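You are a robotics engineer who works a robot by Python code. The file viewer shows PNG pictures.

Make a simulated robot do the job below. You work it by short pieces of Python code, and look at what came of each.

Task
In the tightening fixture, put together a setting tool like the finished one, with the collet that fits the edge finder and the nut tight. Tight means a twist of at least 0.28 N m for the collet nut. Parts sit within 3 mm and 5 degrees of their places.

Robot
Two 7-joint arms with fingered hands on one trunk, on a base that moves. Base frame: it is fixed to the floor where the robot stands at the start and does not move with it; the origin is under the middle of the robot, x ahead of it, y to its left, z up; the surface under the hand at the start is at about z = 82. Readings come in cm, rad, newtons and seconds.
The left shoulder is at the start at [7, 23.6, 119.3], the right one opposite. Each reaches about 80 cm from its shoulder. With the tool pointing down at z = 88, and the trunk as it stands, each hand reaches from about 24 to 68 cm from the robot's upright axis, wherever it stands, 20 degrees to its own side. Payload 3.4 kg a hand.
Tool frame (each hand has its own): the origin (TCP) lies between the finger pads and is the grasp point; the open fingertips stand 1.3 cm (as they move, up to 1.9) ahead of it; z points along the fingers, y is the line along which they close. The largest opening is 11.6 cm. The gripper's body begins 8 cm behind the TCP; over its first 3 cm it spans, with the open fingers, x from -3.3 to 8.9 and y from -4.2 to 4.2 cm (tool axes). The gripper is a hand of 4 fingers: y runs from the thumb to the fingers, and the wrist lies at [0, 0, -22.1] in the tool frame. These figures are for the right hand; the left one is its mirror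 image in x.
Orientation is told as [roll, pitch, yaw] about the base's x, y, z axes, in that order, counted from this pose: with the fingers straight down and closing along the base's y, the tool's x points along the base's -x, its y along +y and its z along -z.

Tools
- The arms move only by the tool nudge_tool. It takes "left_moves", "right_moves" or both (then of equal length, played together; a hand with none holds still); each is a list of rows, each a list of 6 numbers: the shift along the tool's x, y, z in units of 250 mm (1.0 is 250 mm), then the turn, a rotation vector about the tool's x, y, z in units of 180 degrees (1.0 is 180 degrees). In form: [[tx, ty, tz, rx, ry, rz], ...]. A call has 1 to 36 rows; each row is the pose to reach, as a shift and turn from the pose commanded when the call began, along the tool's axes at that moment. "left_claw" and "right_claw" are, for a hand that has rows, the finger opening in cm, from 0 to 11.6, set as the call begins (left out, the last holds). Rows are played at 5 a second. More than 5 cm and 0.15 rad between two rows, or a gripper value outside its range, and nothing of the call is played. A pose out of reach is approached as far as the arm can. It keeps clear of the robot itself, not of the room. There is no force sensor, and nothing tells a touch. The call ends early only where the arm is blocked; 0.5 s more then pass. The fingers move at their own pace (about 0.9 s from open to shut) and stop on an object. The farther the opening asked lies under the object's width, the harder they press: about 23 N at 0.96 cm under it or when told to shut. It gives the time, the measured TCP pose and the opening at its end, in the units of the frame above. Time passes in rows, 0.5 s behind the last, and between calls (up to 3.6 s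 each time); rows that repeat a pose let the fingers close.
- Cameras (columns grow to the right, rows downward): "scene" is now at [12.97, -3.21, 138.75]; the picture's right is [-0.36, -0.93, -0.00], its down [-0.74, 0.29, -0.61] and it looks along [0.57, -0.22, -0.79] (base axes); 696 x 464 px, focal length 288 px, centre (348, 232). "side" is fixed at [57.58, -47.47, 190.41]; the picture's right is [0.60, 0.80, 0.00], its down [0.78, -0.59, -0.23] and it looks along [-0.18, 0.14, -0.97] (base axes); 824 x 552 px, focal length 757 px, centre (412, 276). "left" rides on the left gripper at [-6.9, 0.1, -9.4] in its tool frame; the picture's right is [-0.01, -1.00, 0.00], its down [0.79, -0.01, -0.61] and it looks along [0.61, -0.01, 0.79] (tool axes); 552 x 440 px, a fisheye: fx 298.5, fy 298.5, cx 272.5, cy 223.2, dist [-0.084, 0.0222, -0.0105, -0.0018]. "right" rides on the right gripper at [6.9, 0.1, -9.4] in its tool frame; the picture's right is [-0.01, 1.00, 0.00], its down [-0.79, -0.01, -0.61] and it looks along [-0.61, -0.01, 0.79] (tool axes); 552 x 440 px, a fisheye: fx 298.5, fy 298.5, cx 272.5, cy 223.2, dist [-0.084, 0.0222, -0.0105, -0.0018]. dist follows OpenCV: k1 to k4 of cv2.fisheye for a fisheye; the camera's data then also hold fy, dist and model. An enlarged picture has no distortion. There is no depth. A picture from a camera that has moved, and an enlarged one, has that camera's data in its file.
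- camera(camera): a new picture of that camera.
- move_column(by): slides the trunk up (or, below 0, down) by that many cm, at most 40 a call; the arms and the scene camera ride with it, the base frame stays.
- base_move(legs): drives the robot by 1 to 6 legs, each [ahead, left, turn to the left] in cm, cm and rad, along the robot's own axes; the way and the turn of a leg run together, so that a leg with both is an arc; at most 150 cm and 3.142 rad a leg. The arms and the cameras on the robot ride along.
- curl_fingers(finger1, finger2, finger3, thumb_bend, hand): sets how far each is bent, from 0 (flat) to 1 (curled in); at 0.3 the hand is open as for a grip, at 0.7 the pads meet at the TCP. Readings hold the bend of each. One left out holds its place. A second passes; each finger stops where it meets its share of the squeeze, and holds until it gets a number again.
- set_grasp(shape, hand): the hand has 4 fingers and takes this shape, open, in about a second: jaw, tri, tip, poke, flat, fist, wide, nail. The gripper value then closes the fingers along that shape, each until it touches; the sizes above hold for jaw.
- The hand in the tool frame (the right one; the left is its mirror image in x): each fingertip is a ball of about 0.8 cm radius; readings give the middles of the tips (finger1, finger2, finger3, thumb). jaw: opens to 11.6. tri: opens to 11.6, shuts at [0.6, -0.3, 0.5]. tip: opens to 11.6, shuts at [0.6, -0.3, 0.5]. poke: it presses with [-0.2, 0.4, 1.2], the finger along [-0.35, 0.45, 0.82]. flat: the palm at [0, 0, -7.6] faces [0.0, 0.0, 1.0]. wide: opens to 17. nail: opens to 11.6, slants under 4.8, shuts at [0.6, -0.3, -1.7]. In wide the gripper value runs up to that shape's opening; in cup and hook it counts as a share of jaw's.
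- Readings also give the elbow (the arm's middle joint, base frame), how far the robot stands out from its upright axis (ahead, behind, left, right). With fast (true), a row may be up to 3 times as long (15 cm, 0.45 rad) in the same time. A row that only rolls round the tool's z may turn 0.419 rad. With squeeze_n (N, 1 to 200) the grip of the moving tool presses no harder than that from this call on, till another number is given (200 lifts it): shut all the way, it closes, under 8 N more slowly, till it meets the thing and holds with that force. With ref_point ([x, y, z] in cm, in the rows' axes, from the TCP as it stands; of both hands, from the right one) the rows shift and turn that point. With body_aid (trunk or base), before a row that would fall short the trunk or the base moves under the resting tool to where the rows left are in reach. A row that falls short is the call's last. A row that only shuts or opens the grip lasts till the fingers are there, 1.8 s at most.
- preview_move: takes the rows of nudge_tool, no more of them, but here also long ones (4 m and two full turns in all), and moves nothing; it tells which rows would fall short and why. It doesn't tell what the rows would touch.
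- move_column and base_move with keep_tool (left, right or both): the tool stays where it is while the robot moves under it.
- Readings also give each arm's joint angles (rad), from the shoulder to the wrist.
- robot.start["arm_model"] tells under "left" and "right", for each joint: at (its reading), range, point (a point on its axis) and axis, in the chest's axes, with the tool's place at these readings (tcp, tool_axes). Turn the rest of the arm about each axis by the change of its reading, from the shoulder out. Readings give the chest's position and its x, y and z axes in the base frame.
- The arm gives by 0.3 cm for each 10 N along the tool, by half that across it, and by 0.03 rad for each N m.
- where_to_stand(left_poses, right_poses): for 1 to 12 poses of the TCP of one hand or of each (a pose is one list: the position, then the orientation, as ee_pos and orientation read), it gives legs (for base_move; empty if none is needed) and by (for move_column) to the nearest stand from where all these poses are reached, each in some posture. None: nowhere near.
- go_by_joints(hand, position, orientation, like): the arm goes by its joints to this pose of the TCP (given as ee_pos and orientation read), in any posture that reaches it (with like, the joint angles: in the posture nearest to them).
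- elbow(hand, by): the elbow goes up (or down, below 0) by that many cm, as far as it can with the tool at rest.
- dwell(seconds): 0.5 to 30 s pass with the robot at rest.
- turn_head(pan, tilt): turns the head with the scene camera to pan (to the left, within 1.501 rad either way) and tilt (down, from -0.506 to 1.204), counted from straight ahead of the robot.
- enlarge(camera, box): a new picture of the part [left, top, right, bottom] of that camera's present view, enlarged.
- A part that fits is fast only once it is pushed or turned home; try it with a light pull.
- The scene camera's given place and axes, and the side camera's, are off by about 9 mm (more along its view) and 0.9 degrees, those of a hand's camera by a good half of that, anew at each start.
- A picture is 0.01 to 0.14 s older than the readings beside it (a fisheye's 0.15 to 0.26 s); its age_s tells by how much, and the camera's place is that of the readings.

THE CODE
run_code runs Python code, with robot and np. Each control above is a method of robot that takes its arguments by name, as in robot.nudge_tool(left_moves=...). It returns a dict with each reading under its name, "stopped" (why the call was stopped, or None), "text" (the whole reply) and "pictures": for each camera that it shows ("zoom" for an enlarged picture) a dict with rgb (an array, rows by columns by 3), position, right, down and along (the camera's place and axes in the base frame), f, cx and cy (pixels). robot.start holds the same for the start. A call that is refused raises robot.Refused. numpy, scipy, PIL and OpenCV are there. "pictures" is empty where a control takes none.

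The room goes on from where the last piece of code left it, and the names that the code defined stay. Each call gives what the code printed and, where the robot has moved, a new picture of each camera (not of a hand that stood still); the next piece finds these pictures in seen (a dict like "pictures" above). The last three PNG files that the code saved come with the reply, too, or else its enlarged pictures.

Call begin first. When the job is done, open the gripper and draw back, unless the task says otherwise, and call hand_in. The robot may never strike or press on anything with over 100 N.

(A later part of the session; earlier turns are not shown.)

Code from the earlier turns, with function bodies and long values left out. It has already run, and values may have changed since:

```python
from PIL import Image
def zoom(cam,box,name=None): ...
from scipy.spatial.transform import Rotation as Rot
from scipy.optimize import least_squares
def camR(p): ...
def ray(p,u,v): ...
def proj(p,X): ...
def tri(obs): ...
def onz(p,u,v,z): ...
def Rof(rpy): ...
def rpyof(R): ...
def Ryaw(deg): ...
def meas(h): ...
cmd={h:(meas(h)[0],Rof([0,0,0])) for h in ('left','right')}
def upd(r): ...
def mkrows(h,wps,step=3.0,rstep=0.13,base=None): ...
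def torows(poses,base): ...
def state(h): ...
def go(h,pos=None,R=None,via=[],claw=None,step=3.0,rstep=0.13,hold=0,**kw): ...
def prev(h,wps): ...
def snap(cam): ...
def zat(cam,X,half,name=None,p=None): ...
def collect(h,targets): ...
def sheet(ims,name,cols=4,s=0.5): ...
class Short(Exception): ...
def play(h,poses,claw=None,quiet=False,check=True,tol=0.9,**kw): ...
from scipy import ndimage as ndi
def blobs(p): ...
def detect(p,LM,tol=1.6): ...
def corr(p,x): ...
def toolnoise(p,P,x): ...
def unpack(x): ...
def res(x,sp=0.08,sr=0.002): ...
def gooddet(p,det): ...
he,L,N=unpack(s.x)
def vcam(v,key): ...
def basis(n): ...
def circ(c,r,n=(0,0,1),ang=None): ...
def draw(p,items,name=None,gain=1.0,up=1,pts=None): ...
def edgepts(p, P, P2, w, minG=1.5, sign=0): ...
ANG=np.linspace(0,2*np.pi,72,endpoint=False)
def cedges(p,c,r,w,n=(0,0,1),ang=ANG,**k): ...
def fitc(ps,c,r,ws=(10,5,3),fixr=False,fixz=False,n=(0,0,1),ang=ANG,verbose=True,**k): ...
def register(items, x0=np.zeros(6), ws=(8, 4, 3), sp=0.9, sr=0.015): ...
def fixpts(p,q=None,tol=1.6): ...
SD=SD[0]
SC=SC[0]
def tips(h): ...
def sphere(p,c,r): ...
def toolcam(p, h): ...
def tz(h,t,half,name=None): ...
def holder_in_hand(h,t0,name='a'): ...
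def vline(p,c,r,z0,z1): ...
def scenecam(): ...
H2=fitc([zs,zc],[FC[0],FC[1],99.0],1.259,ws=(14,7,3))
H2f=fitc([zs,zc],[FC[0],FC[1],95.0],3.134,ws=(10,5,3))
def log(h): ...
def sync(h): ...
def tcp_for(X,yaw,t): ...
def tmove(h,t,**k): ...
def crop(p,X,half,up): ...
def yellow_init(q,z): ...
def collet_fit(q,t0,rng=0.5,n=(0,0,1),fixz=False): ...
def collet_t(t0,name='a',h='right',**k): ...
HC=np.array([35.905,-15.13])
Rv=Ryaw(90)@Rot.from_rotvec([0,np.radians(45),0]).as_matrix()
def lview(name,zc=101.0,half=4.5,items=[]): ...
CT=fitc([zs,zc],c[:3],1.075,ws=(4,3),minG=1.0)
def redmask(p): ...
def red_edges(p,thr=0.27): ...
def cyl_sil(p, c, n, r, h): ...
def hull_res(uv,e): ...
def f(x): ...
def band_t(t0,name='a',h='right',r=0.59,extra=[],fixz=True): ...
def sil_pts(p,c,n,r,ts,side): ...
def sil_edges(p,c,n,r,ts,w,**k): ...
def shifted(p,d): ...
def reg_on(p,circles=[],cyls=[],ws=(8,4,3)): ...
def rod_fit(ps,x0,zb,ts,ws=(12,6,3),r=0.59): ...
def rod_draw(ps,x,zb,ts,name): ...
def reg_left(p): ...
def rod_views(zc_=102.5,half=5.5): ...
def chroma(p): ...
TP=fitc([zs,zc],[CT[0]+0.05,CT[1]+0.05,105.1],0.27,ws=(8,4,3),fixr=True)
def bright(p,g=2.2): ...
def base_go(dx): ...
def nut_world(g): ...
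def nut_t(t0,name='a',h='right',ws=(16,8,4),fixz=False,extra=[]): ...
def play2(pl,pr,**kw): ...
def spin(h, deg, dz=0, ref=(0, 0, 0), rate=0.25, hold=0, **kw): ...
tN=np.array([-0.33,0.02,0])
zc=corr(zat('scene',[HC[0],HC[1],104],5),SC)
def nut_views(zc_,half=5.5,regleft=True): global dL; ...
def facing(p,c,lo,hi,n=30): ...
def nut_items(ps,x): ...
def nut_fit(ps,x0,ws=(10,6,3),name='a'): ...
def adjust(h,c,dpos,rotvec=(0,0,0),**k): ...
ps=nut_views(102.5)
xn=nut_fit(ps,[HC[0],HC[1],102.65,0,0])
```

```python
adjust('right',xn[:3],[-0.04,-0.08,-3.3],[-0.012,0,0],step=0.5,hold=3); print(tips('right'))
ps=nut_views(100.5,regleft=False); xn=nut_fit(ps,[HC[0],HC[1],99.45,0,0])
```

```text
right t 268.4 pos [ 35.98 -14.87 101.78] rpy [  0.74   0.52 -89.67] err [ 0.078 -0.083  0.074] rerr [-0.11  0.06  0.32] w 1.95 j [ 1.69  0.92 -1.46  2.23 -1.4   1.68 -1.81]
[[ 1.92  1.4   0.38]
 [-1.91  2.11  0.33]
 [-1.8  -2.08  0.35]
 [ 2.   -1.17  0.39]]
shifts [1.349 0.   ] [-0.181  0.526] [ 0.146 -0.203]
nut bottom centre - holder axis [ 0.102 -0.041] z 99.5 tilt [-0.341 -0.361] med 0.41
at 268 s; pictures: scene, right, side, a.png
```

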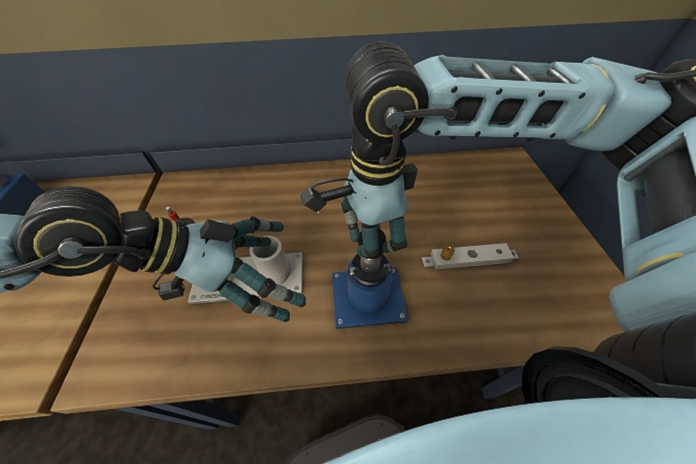

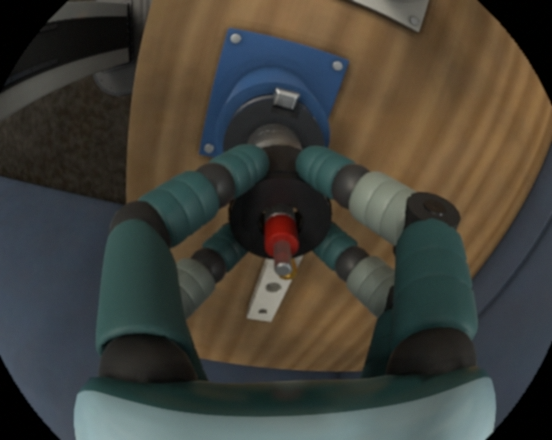

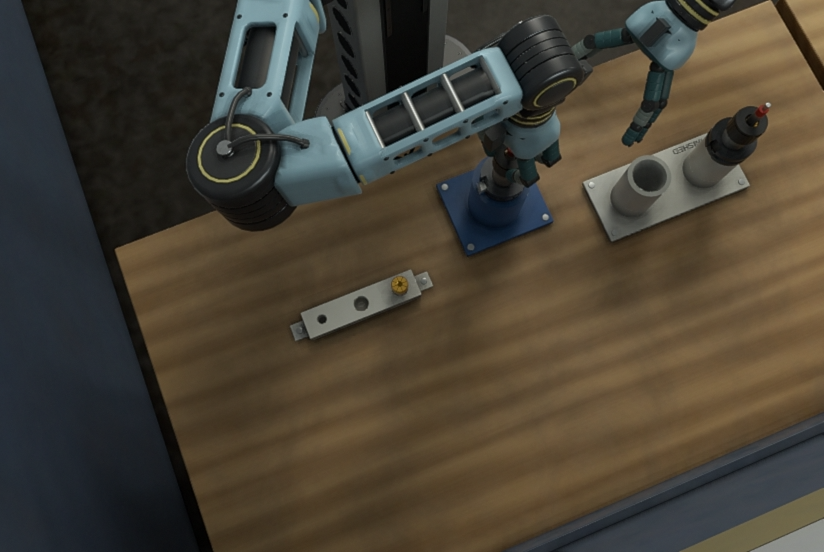

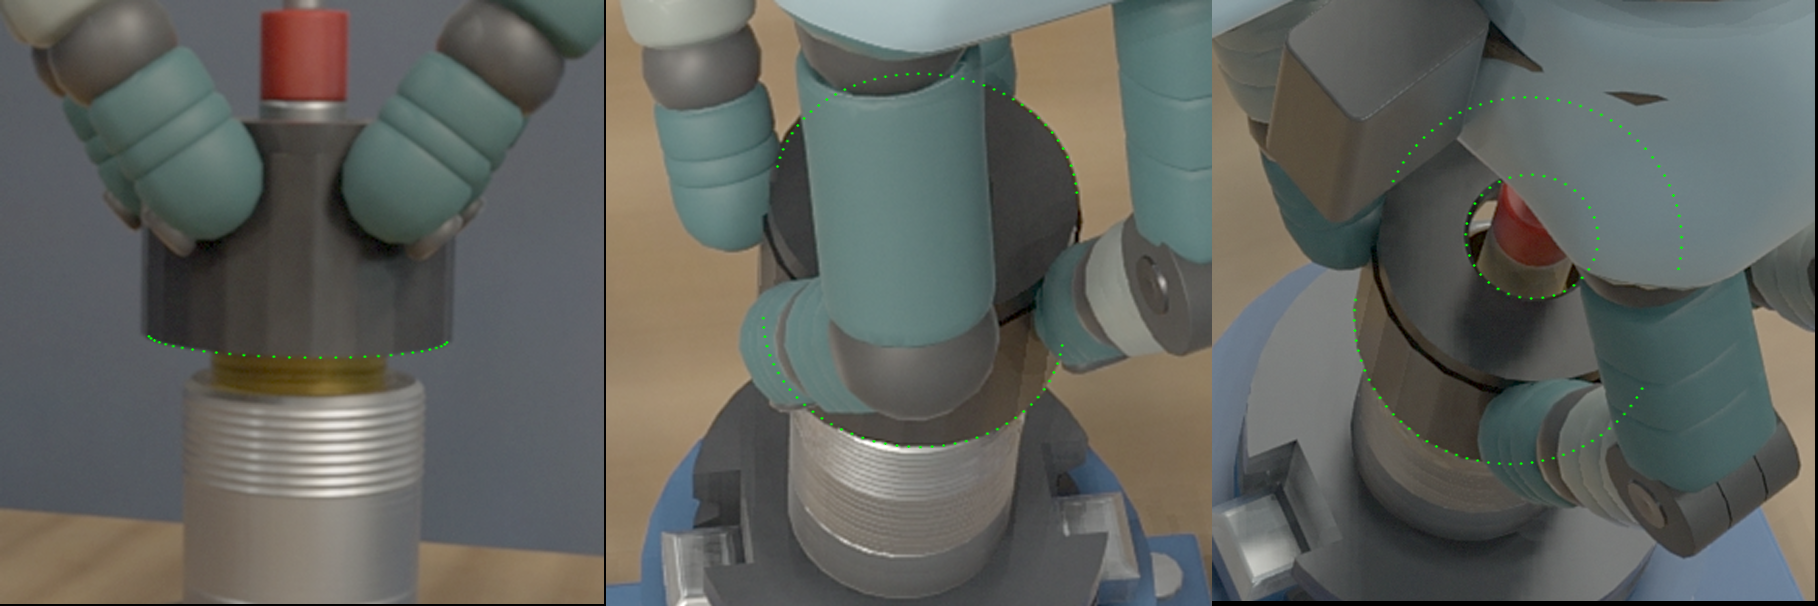

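```python
adjust('right',xn[:3],[-0.09,0.04,-0.4],step=0.2,hold=3)
ps=nut_views(99.5,regleft=False); xn=nut_fit(ps,[HC[0],HC[1],99.1,0,0],name='a')
adjust('right',xn[:3],np.r_[np.clip(0.7*(HC-xn[:2]),-0.08,0.08),-0.5],step=0.17,hold=3)
ps=nut_views(99.5,regleft=False); xn=nut_fit(ps,[HC[0],HC[1],98.7,0,0],ws=(14,8,4,3),name='b')
```

```text
right t 270.3 pos [ 35.97 -14.86 101.4 ] rpy [  0.74   0.52 -89.67] err [ 0.158 -0.113  0.094] rerr [-0.11  0.06  0.32] w 1.95 j [ 1.68  0.92 -1.46  2.24 -1.41  1.67 -1.81]
shifts [1.379 0.   ] [-0.325  0.62 ] [ 0.03  -0.019]
nut bottom centre - holder axis [ 0.038 -0.055] z 99.04 tilt [0.645 0.375] med 0.63
right t 272.2 pos [ 35.99 -14.79 100.98] rpy [  0.74   0.52 -89.67] err [ 0.205 -0.082  0.174] rerr [-0.11  0.06  0.32] w 1.95 j [ 1.67  0.92 -1.47  2.25 -1.42  1.66 -1.81]
shifts [1.379 0.   ] [-0.26   0.521] [ 0.198 -0.01 ]
nut bottom centre - holder axis [-0.006 -0.045] z 98.59 tilt [-0.249 -0.009] med 0.71
at 272 s; pictures: scene, right, side, a.png, b.png
```

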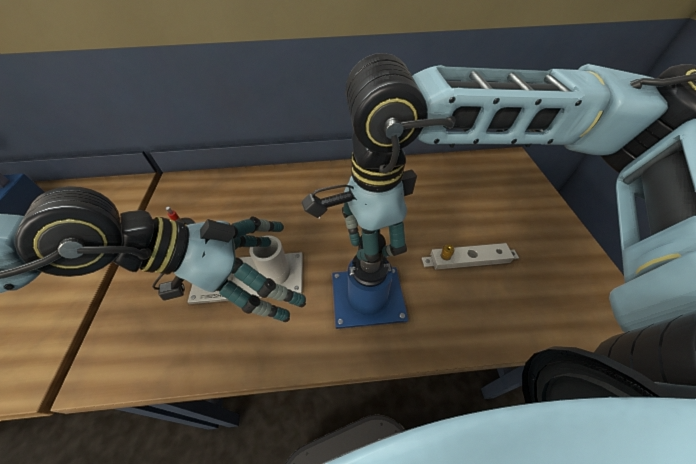

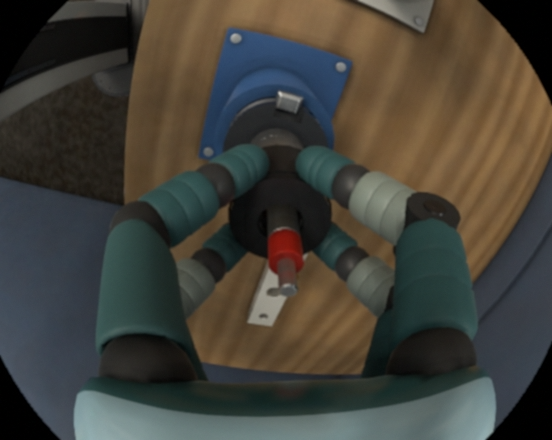

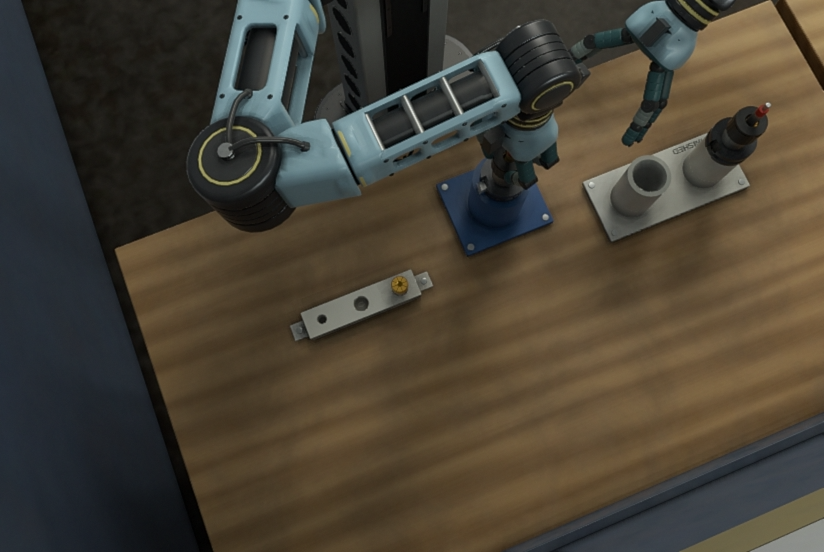

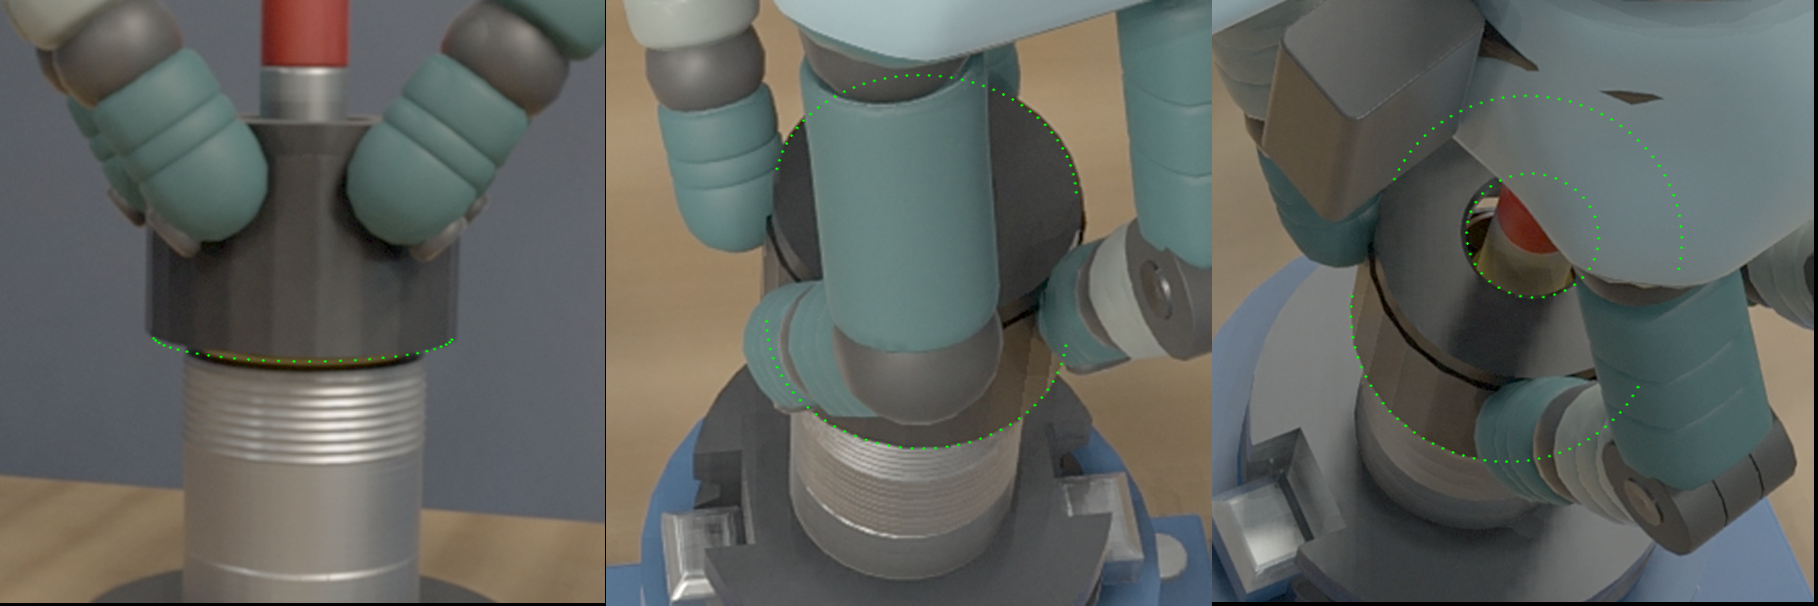

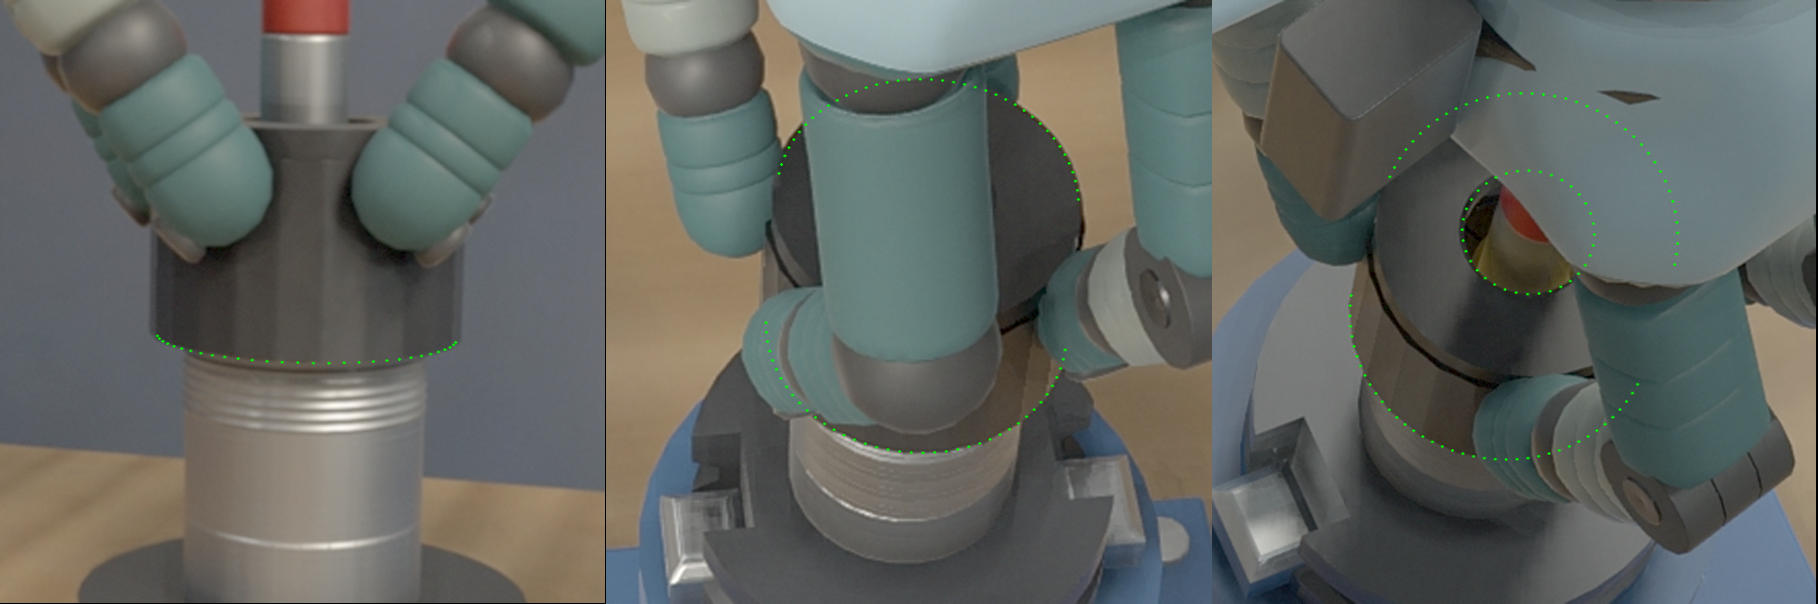

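```python
for i in range(4):
    z0=xn[2]
    adjust('right',xn[:3],[0,0.01,-0.3],step=0.15,hold=3)
    ps=nut_views(99.5,regleft=False); xn=nut_fit(ps,[HC[0],HC[1],z0-0.2,0,0],ws=(14,8,4,3),name='a')
    if z0-xn[2]<0.18: break
print(tips('right'))
```

```text
right t 274.1 pos [ 35.99 -14.83 100.58] rpy [  0.69   0.52 -89.73] err [ 0.205 -0.132  0.074] rerr [-0.11  0.11  0.27] w 1.95 j [ 1.66  0.92 -1.47  2.24 -1.43  1.66 -1.81]
shifts [1.37 0.  ] [-0.283  0.791] [-0.038  0.064]
nut bottom centre - holder axis [ 0.077 -0.033] z 98.24 tilt [0.908 0.778] med 0.78
right t 276.2 pos [ 36.03 -14.79 100.37] rpy [  0.69   0.52 -89.73] err [ 0.245 -0.102  0.164] rerr [-0.11  0.11  0.27] w 1.95 j [ 1.66  0.92 -1.48  2.25 -1.44  1.66 -1.81]
shifts [1.379 0.   ] [-0.185  0.442] [0.065 0.337]
nut bottom centre - holder axis [-0.001 -0.036] z 97.98 tilt [0.084 0.566] med 0.87
right t 278.1 pos [ 36.03 -14.79 100.33] rpy [  0.86   0.63 -89.73] err [ 0.245 -0.112  0.424] rerr [ 0.   -0.06  0.26] w 1.95 j [ 1.66  0.92 -1.48  2.25 -1.44  1.65 -1.81]
shifts [1.37 0.  ] [-0.208  0.348] [-0.043  0.383]
nut bottom centre - holder axis [-0.02  -0.034] z 97.96 tilt [1.389 1.331] med 0.75
[[ 1.9   1.32  0.4 ]
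 [-1.91  2.11  0.33]
 [-1.87 -2.01  0.44]
 [ 2.   -1.17  0.39]]
at 278 s; pictures: scene, right, side, a.png
```

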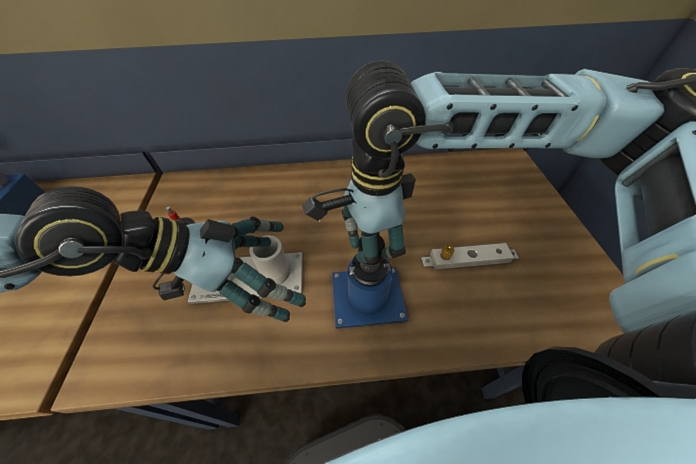

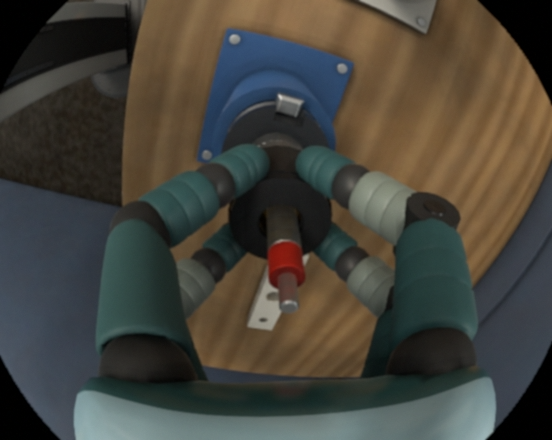

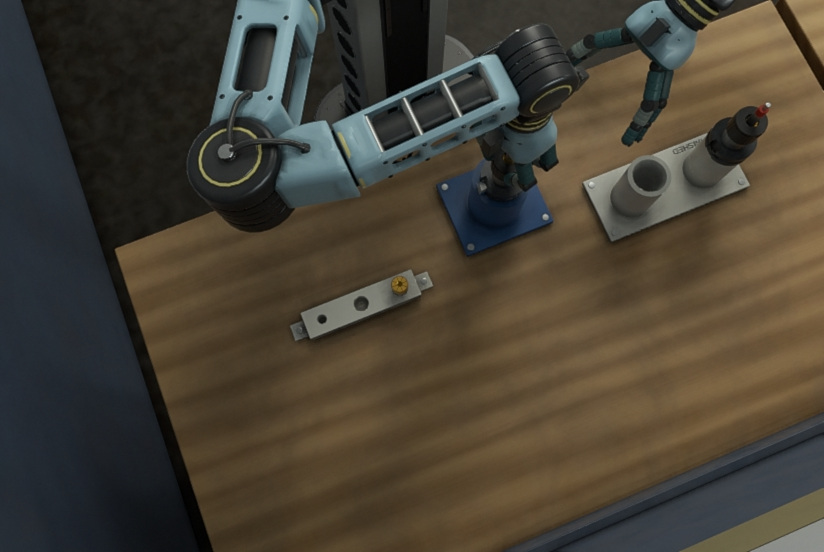

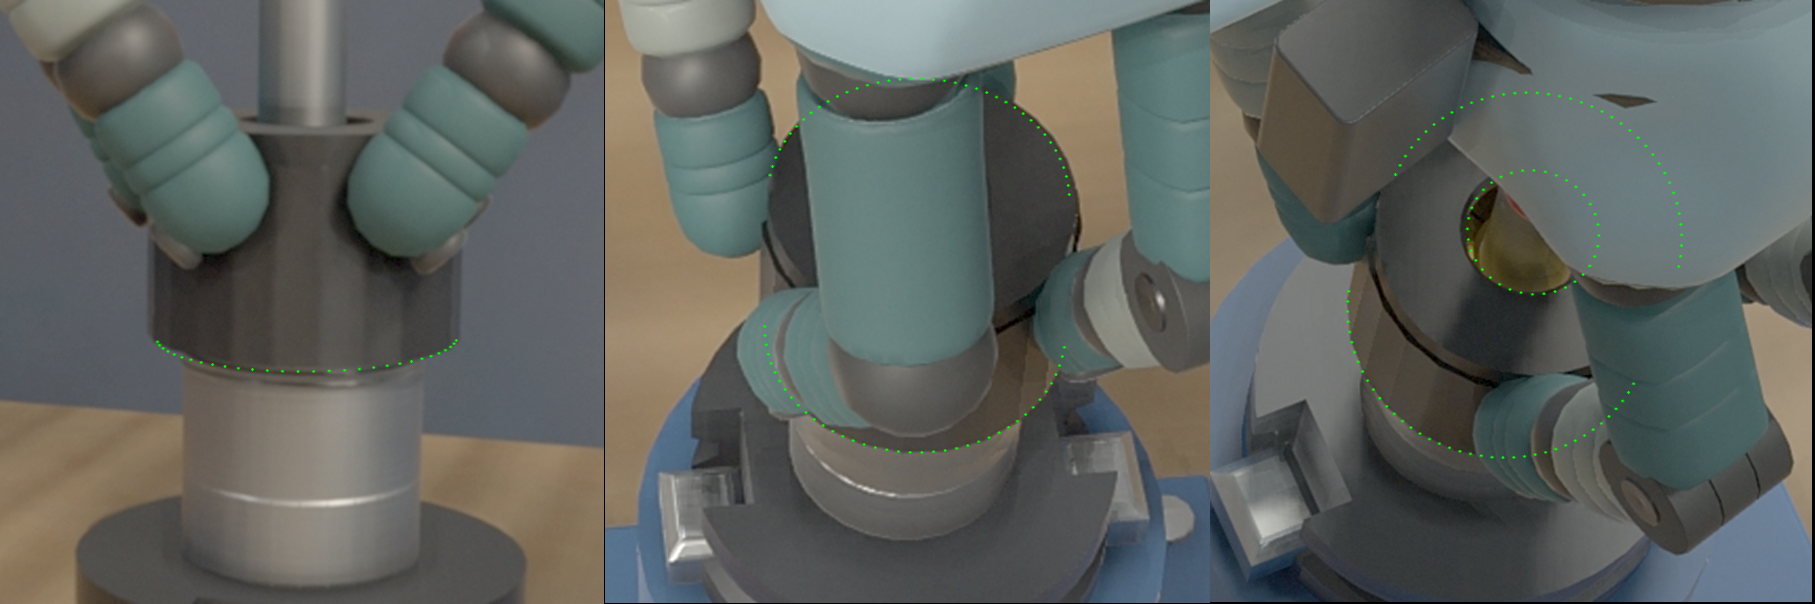

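```python
tN=np.array([-0.35,-0.05,0.8])
go('right',cmd['right'][0]+[0,0,0.1],hold=1,quiet=True)
spin('right',-90,dz=0.04,ref=tN,rate=0.15,hold=2); print(tips('right'))
def nut_z(name='a',z0=None,show=True):
    pl=corr(zat('left',[CT[0],CT[1],98.2],3.6),he['left']); pl=bright(shifted(pl,dL*pl['f']),1.8)
    # register on the flange's near rim and read the nut's lower rim against the bright nose
    zs=np.arange(96.8,98.6,0.01); out=[]
    for an in facing(pl,H2[:3],-30,30,13):
        P=np.c_[np.full(len(zs),HC[0]+2.085*np.cos(an)),np.full(len(zs),HC[1]+2.085*np.sin(an)),zs]; uv=proj(pl,P)-0.5
        g=ndi.gaussian_filter1d(ndi.map_coordinates(pl['rgb'].astype(float).mean(2),[uv[:,1],uv[:,0]],order=1),2); d=np.gradient(g); out.append(zs[d.argmin()])
    zs2=np.arange(95.5,96.6,0.01); ref=[]
    for an in facing(pl,H2[:3],-20,20,9):
        P=np.c_[np.full(len(zs2),HC[0]+1.6*np.cos(an)),np.full(len(zs2),HC[1]+1.6*np.sin(an)),zs2]; uv=proj(pl,P)-0.5
        g=ndi.gaussian_filter1d(ndi.map_coordinates(pl['rgb'].astype(float).mean(2),[uv[:,1],uv[:,0]],order=1),2); ref.append(zs2[g.argmax()])
    z=np.median(out); print('nut rim z',z.round(3),'ring z',np.median(ref).round(3),'diff',(z-np.median(ref)).round(3))
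    im=draw(pl,[circ([HC[0],HC[1],z],2.085,ang=facing(pl,H2[:3],-85,85))],None,up=1.4); Image.fromarray(im[::-1,::-1]).save(name+'.png'); return z
nut_z('a')
```

```text
right t 282.5 pos [ 36.33 -14.99 100.25] rpy [   0.74    0.63 -179.79] err [0.242 0.068 0.284] rerr [0.06 0.   0.2 ] w 1.95 j [ 1.7   0.91 -1.53  2.23 -1.44  1.64 -0.25]
[[ 1.96  1.23  0.36]
 [-1.91  2.11  0.33]
 [-1.87 -2.01  0.44]
 [ 2.   -1.17  0.39]]
nut rim z 97.87 ring z 96.03 diff 1.84
at 282 s; pictures: scene, right, side, a.png
```

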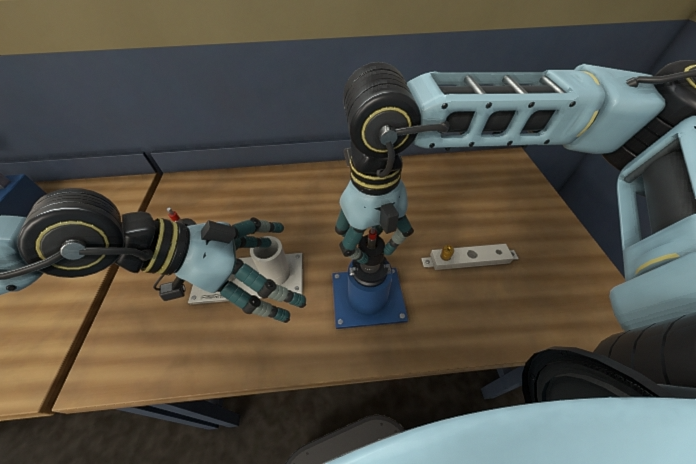

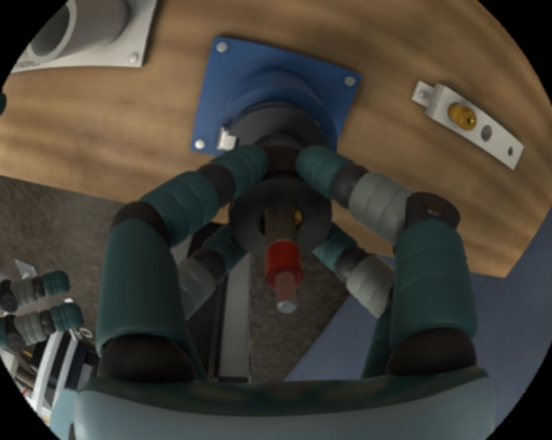

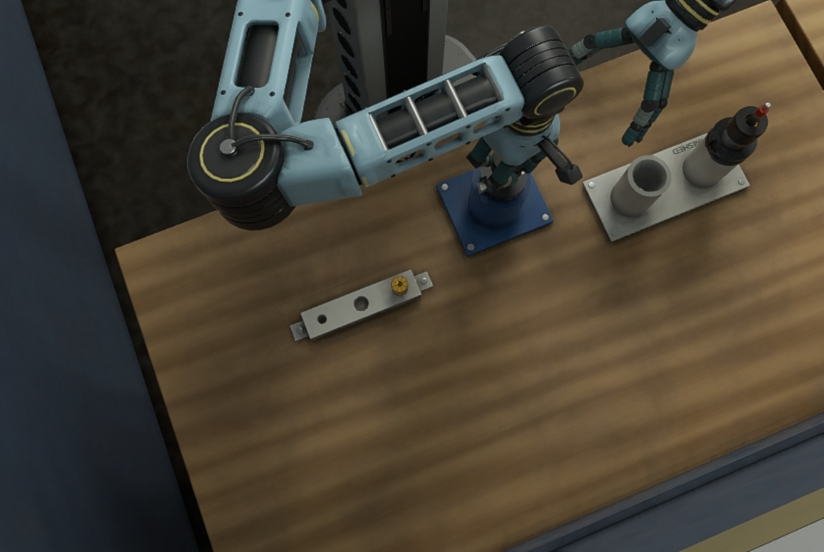

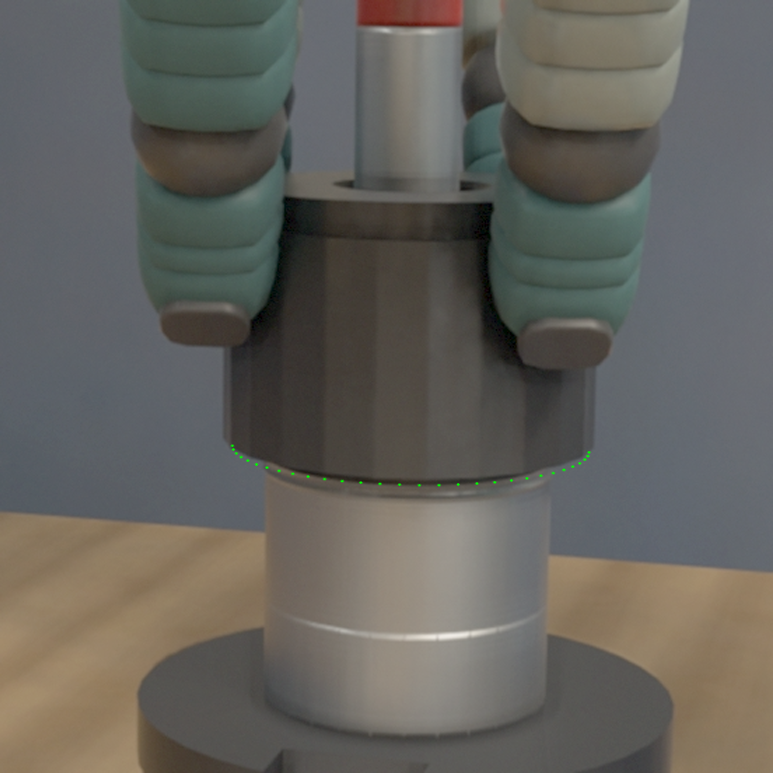

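```python
spin('right',-90,dz=0.04,ref=tN,rate=0.15,hold=2); print(tips('right')); nut_z('a')
spin('right',-85,dz=0.04,ref=tN,rate=0.15,hold=2); print(tips('right')); nut_z('b')
```

```text
right t 285.8 pos [ 36.02 -15.39 100.25] rpy [ 0.57  0.34 90.24] err [ 0.312 -0.03   0.324] rerr [ 0.29 -0.23  0.23] w 1.97 j [ 1.74  0.93 -1.58  2.24 -1.41  1.61  1.31]
[[ 1.92  1.32  0.24]
 [-1.91  2.11  0.33]
 [-1.87 -2.01  0.44]
 [ 2.   -1.17  0.39]]
nut rim z 97.56 ring z 95.87 diff 1.69
right t 288.9 pos [ 35.6  -15.09 100.13] rpy [0.86 0.34 5.27] err [ 0.197 -0.08   0.244] rerr [ 0.08 -0.28  0.26] w 1.97 j [ 1.77  0.94 -1.62  2.25 -1.4   1.57  2.79]
[[ 1.92  1.32  0.24]
 [-1.91  2.11  0.33]
 [-1.85 -2.17  0.46]
 [ 2.   -1.17  0.39]]
nut rim z 97.54 ring z 95.86 diff 1.68
at 289 s; pictures: scene, right, side, a.png, b.png
```

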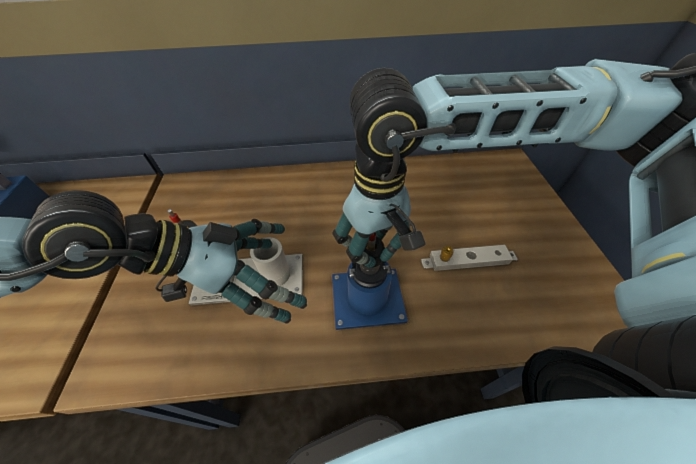

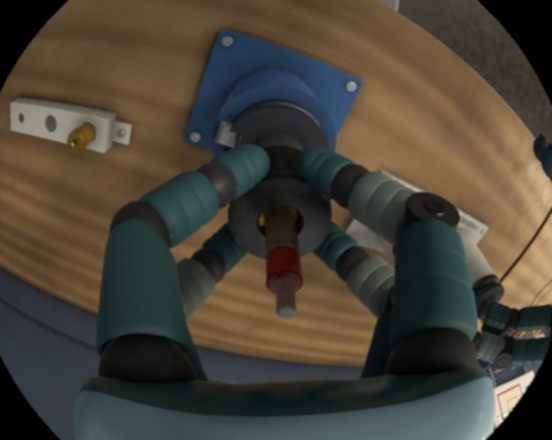

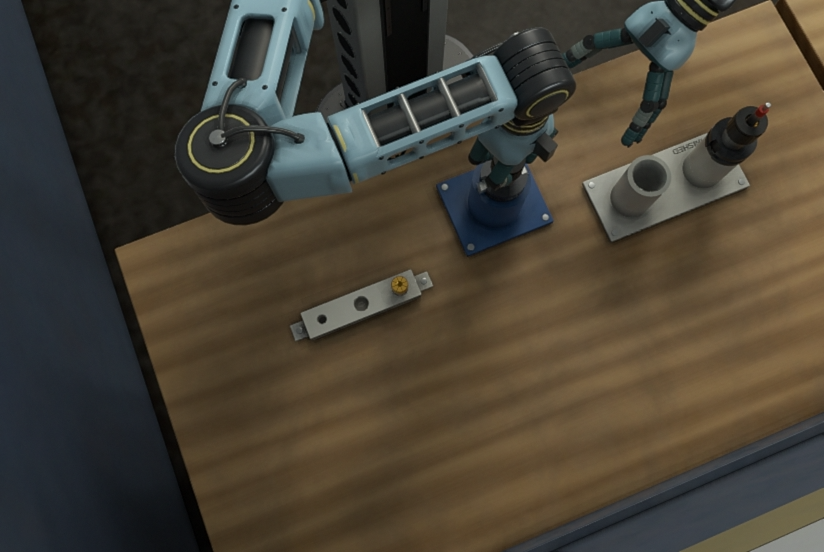

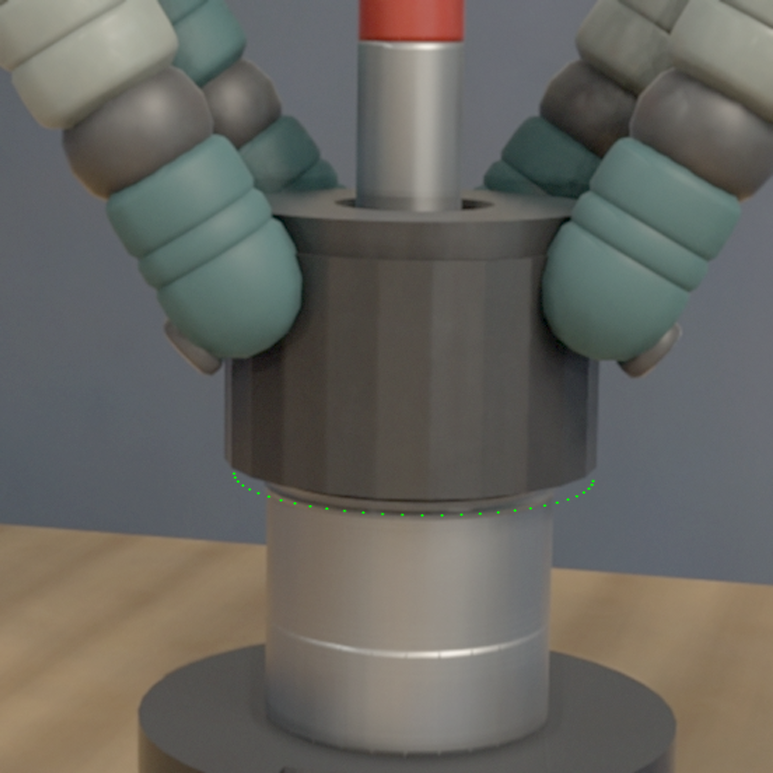

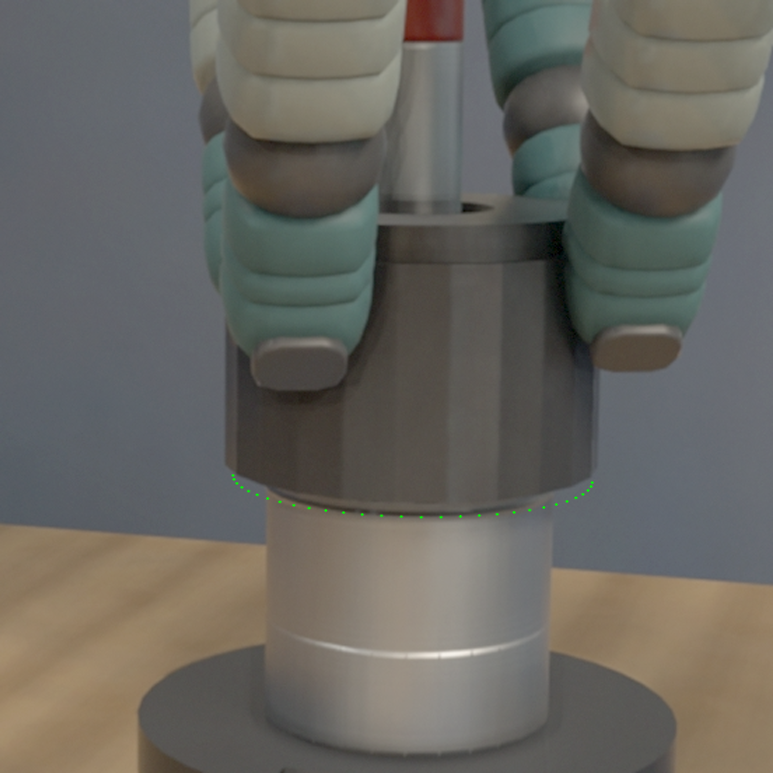

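```python
def nut_h(name=None):
    # height of the nut's top under the red band, from the left camera
    pl=corr(zat('left',[CT[0],CT[1],100.5],3.6),he['left']); pl=shifted(pl,dL*pl['f']); pb=bright(pl,1.8)
    def prof(r,an,zs,img):
        P=np.c_[np.full(len(zs),HC[0]+r*np.cos(an)),np.full(len(zs),HC[1]+r*np.sin(an)),zs]; uv=proj(pl,P)-0.5
        return ndi.gaussian_filter1d(ndi.map_coordinates(img,[uv[:,1],uv[:,0]],order=1),2)
    zs=np.arange(102.2,103.2,0.005); red=np.median([zs[np.gradient(prof(0.6,an,zs,redmask(pl))).argmax()] for an in facing(pl,H2[:3],-40,40,9)])
    zs=np.arange(100.2,101.4,0.005); g=pb['rgb'].astype(float).mean(2); rod=np.median([zs[np.gradient(prof(0.88,an,zs,g)).argmax()] for an in facing(pl,H2[:3],-18,18,9)])
    print('nut top',round(rod,3),'red',round(red,3),'gap',round(red-rod,3))
    if name:
        im=draw(pb,[circ([HC[0],HC[1],rod],0.88,ang=facing(pl,H2[:3],-90,90,12))],None,up=1.4); Image.fromarray(im[::-1,::-1]).save(name+'.png')
    return red-rod
go('right',cmd['right'][0]+[0,0,0.15],hold=1,quiet=True)
go('right',claw=5.4,hold=5)
go('right',[35.74,-15.03,cmd['right'][0][2]],5,hold=0,quiet=True)
spin('right',265,rate=0.35,hold=2)
nut_h('a')
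a,q=nut_t([0.1,0.04,-0.76],'b',fixz=True)
```

```text
right t 292.3 pos [ 35.5  -14.94 100.23] rpy [0.92 0.34 5.44] err [0.097 0.07  0.194] rerr [ 0.14 -0.27  0.43] w 5.4 j [ 1.77  0.94 -1.61  2.26 -1.4   1.57  2.79]
right t 297.1 pos [ 35.8  -15.13 100.19] rpy [  0.06  -0.06 -89.95] err [ 0.06  -0.1    0.154] rerr [-0.06 -0.06  0.05] w 5.39 j [ 1.67  0.92 -1.49  2.24 -1.43  1.66 -1.82]
nut top 100.685 red 102.7 gap 2.015
fit [-0.007  0.091 -0.76   1.98 ] med 0.64 n 41
at 297 s; pictures: scene, right, side, a.png, b.png
```

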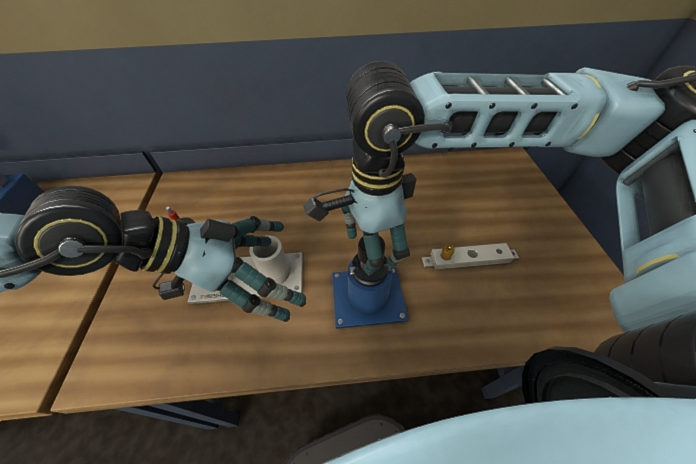

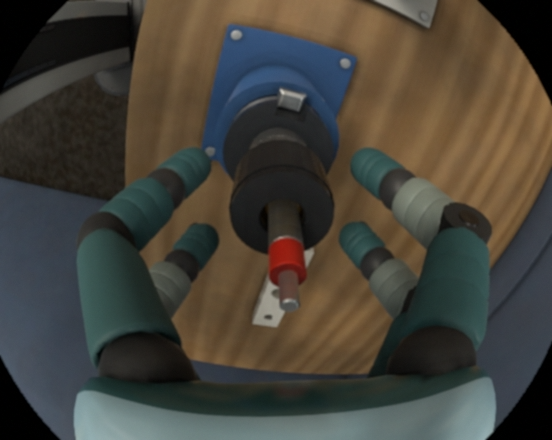

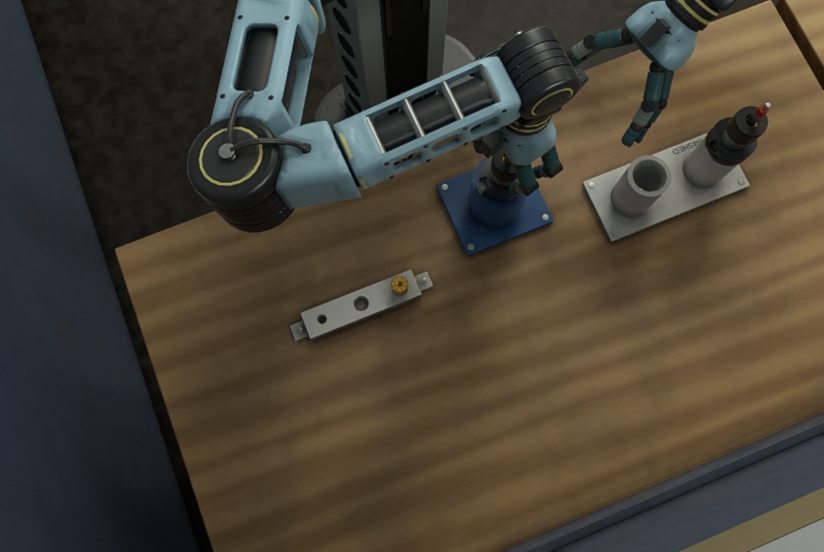

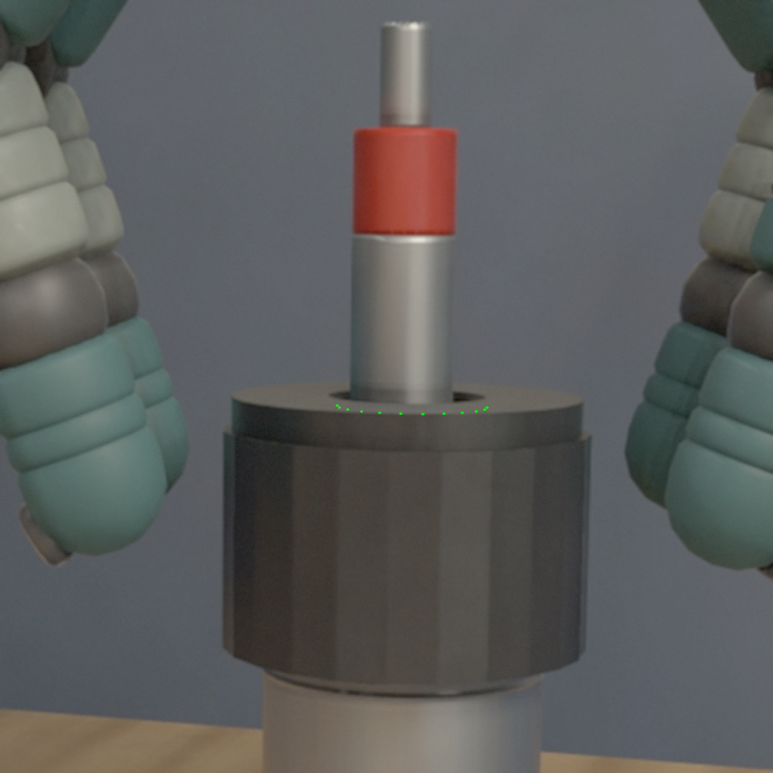

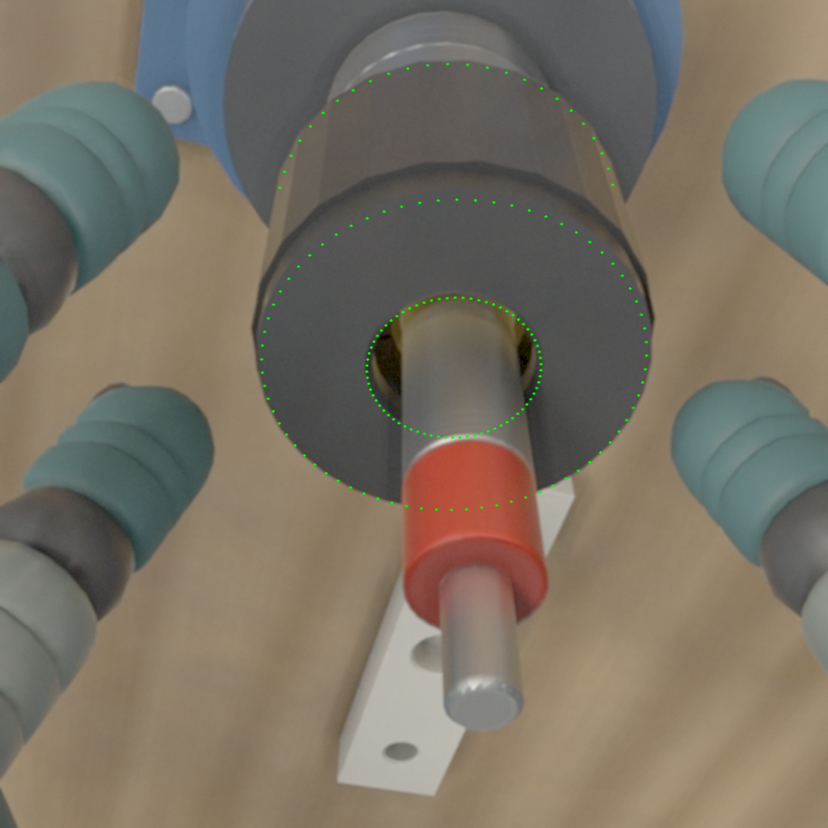

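```python
AX=np.array([35.80,-15.10])
go('right',[AX[0],AX[1],99.9],270,hold=1,quiet=True)
go('right',claw=0,hold=7,squeeze_n=7.5,quiet=True)
go('right',claw=0,hold=3,squeeze_n=14); print(tips('right').tolist())
def lag():
    p,R=meas('right'); return np.degrees(Rot.from_matrix(R@cmd['right'][1].T).as_rotvec())[2]
g0=nut_h()
for i in range(3):
    spin('right',-88,dz=0.037,rate=0.2,hold=2); print(tips('right').tolist()); g=nut_h('a')
    if lag()>0.65: break
```

```text
right t 301.8 pos [ 35.93 -15.05  99.98] rpy [  0.06  -0.06 -90.07] err [0.13 0.05 0.08] rerr [-0.06 -0.06 -0.07] w 2.46 j [ 1.67  0.92 -1.5   2.25 -1.44  1.65 -1.81]
[[1.89, 1.88, 0.44], [-1.96, 1.85, 0.45], [-1.92, -1.86, 0.41], [1.94, -1.85, 0.41]]
nut top 100.69 red 102.705 gap 2.015
right t 304.5 pos [ 35.87 -15.03  99.94] rpy [   0.06   -0.17 -177.73] err [0.07  0.07  0.077] rerr [-0.06  0.17  0.27] w 2.48 j [ 1.68  0.92 -1.52  2.24 -1.44  1.64 -0.29]
[[1.89, 1.88, 0.44], [-1.96, 1.85, 0.45], [-1.92, -1.86, 0.41], [1.94, -1.85, 0.41]]
nut top 100.645 red 102.705 gap 2.06
right t 307.2 pos [ 35.92 -15.03  99.91] rpy [-0.06  0.   94.19] err [0.12  0.07  0.084] rerr [ 0.   -0.06  0.19] w 2.47 j [ 1.75  0.93 -1.59  2.24 -1.41  1.6   1.24]
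[[1.84, 1.75, 0.4], [-1.96, 1.85, 0.45], [-1.92, -1.86, 0.41], [1.94, -1.85, 0.41]]
nut top 100.61 red 102.705 gap 2.095
right t 309.9 pos [ 35.92 -15.12  99.83] rpy [-0.06  0.11  6.13] err [ 0.12  -0.02   0.041] rerr [-0.07  0.11  0.13] w 2.44 j [ 1.82  0.92 -1.66  2.24 -1.39  1.56  2.78]
[[1.84, 1.75, 0.4], [-1.96, 1.85, 0.45], [-1.92, -1.86, 0.41], [1.94, -1.85, 0.41]]
nut top 100.57 red 102.705 gap 2.135
at 310 s; pictures: scene, right, side, a.png
```

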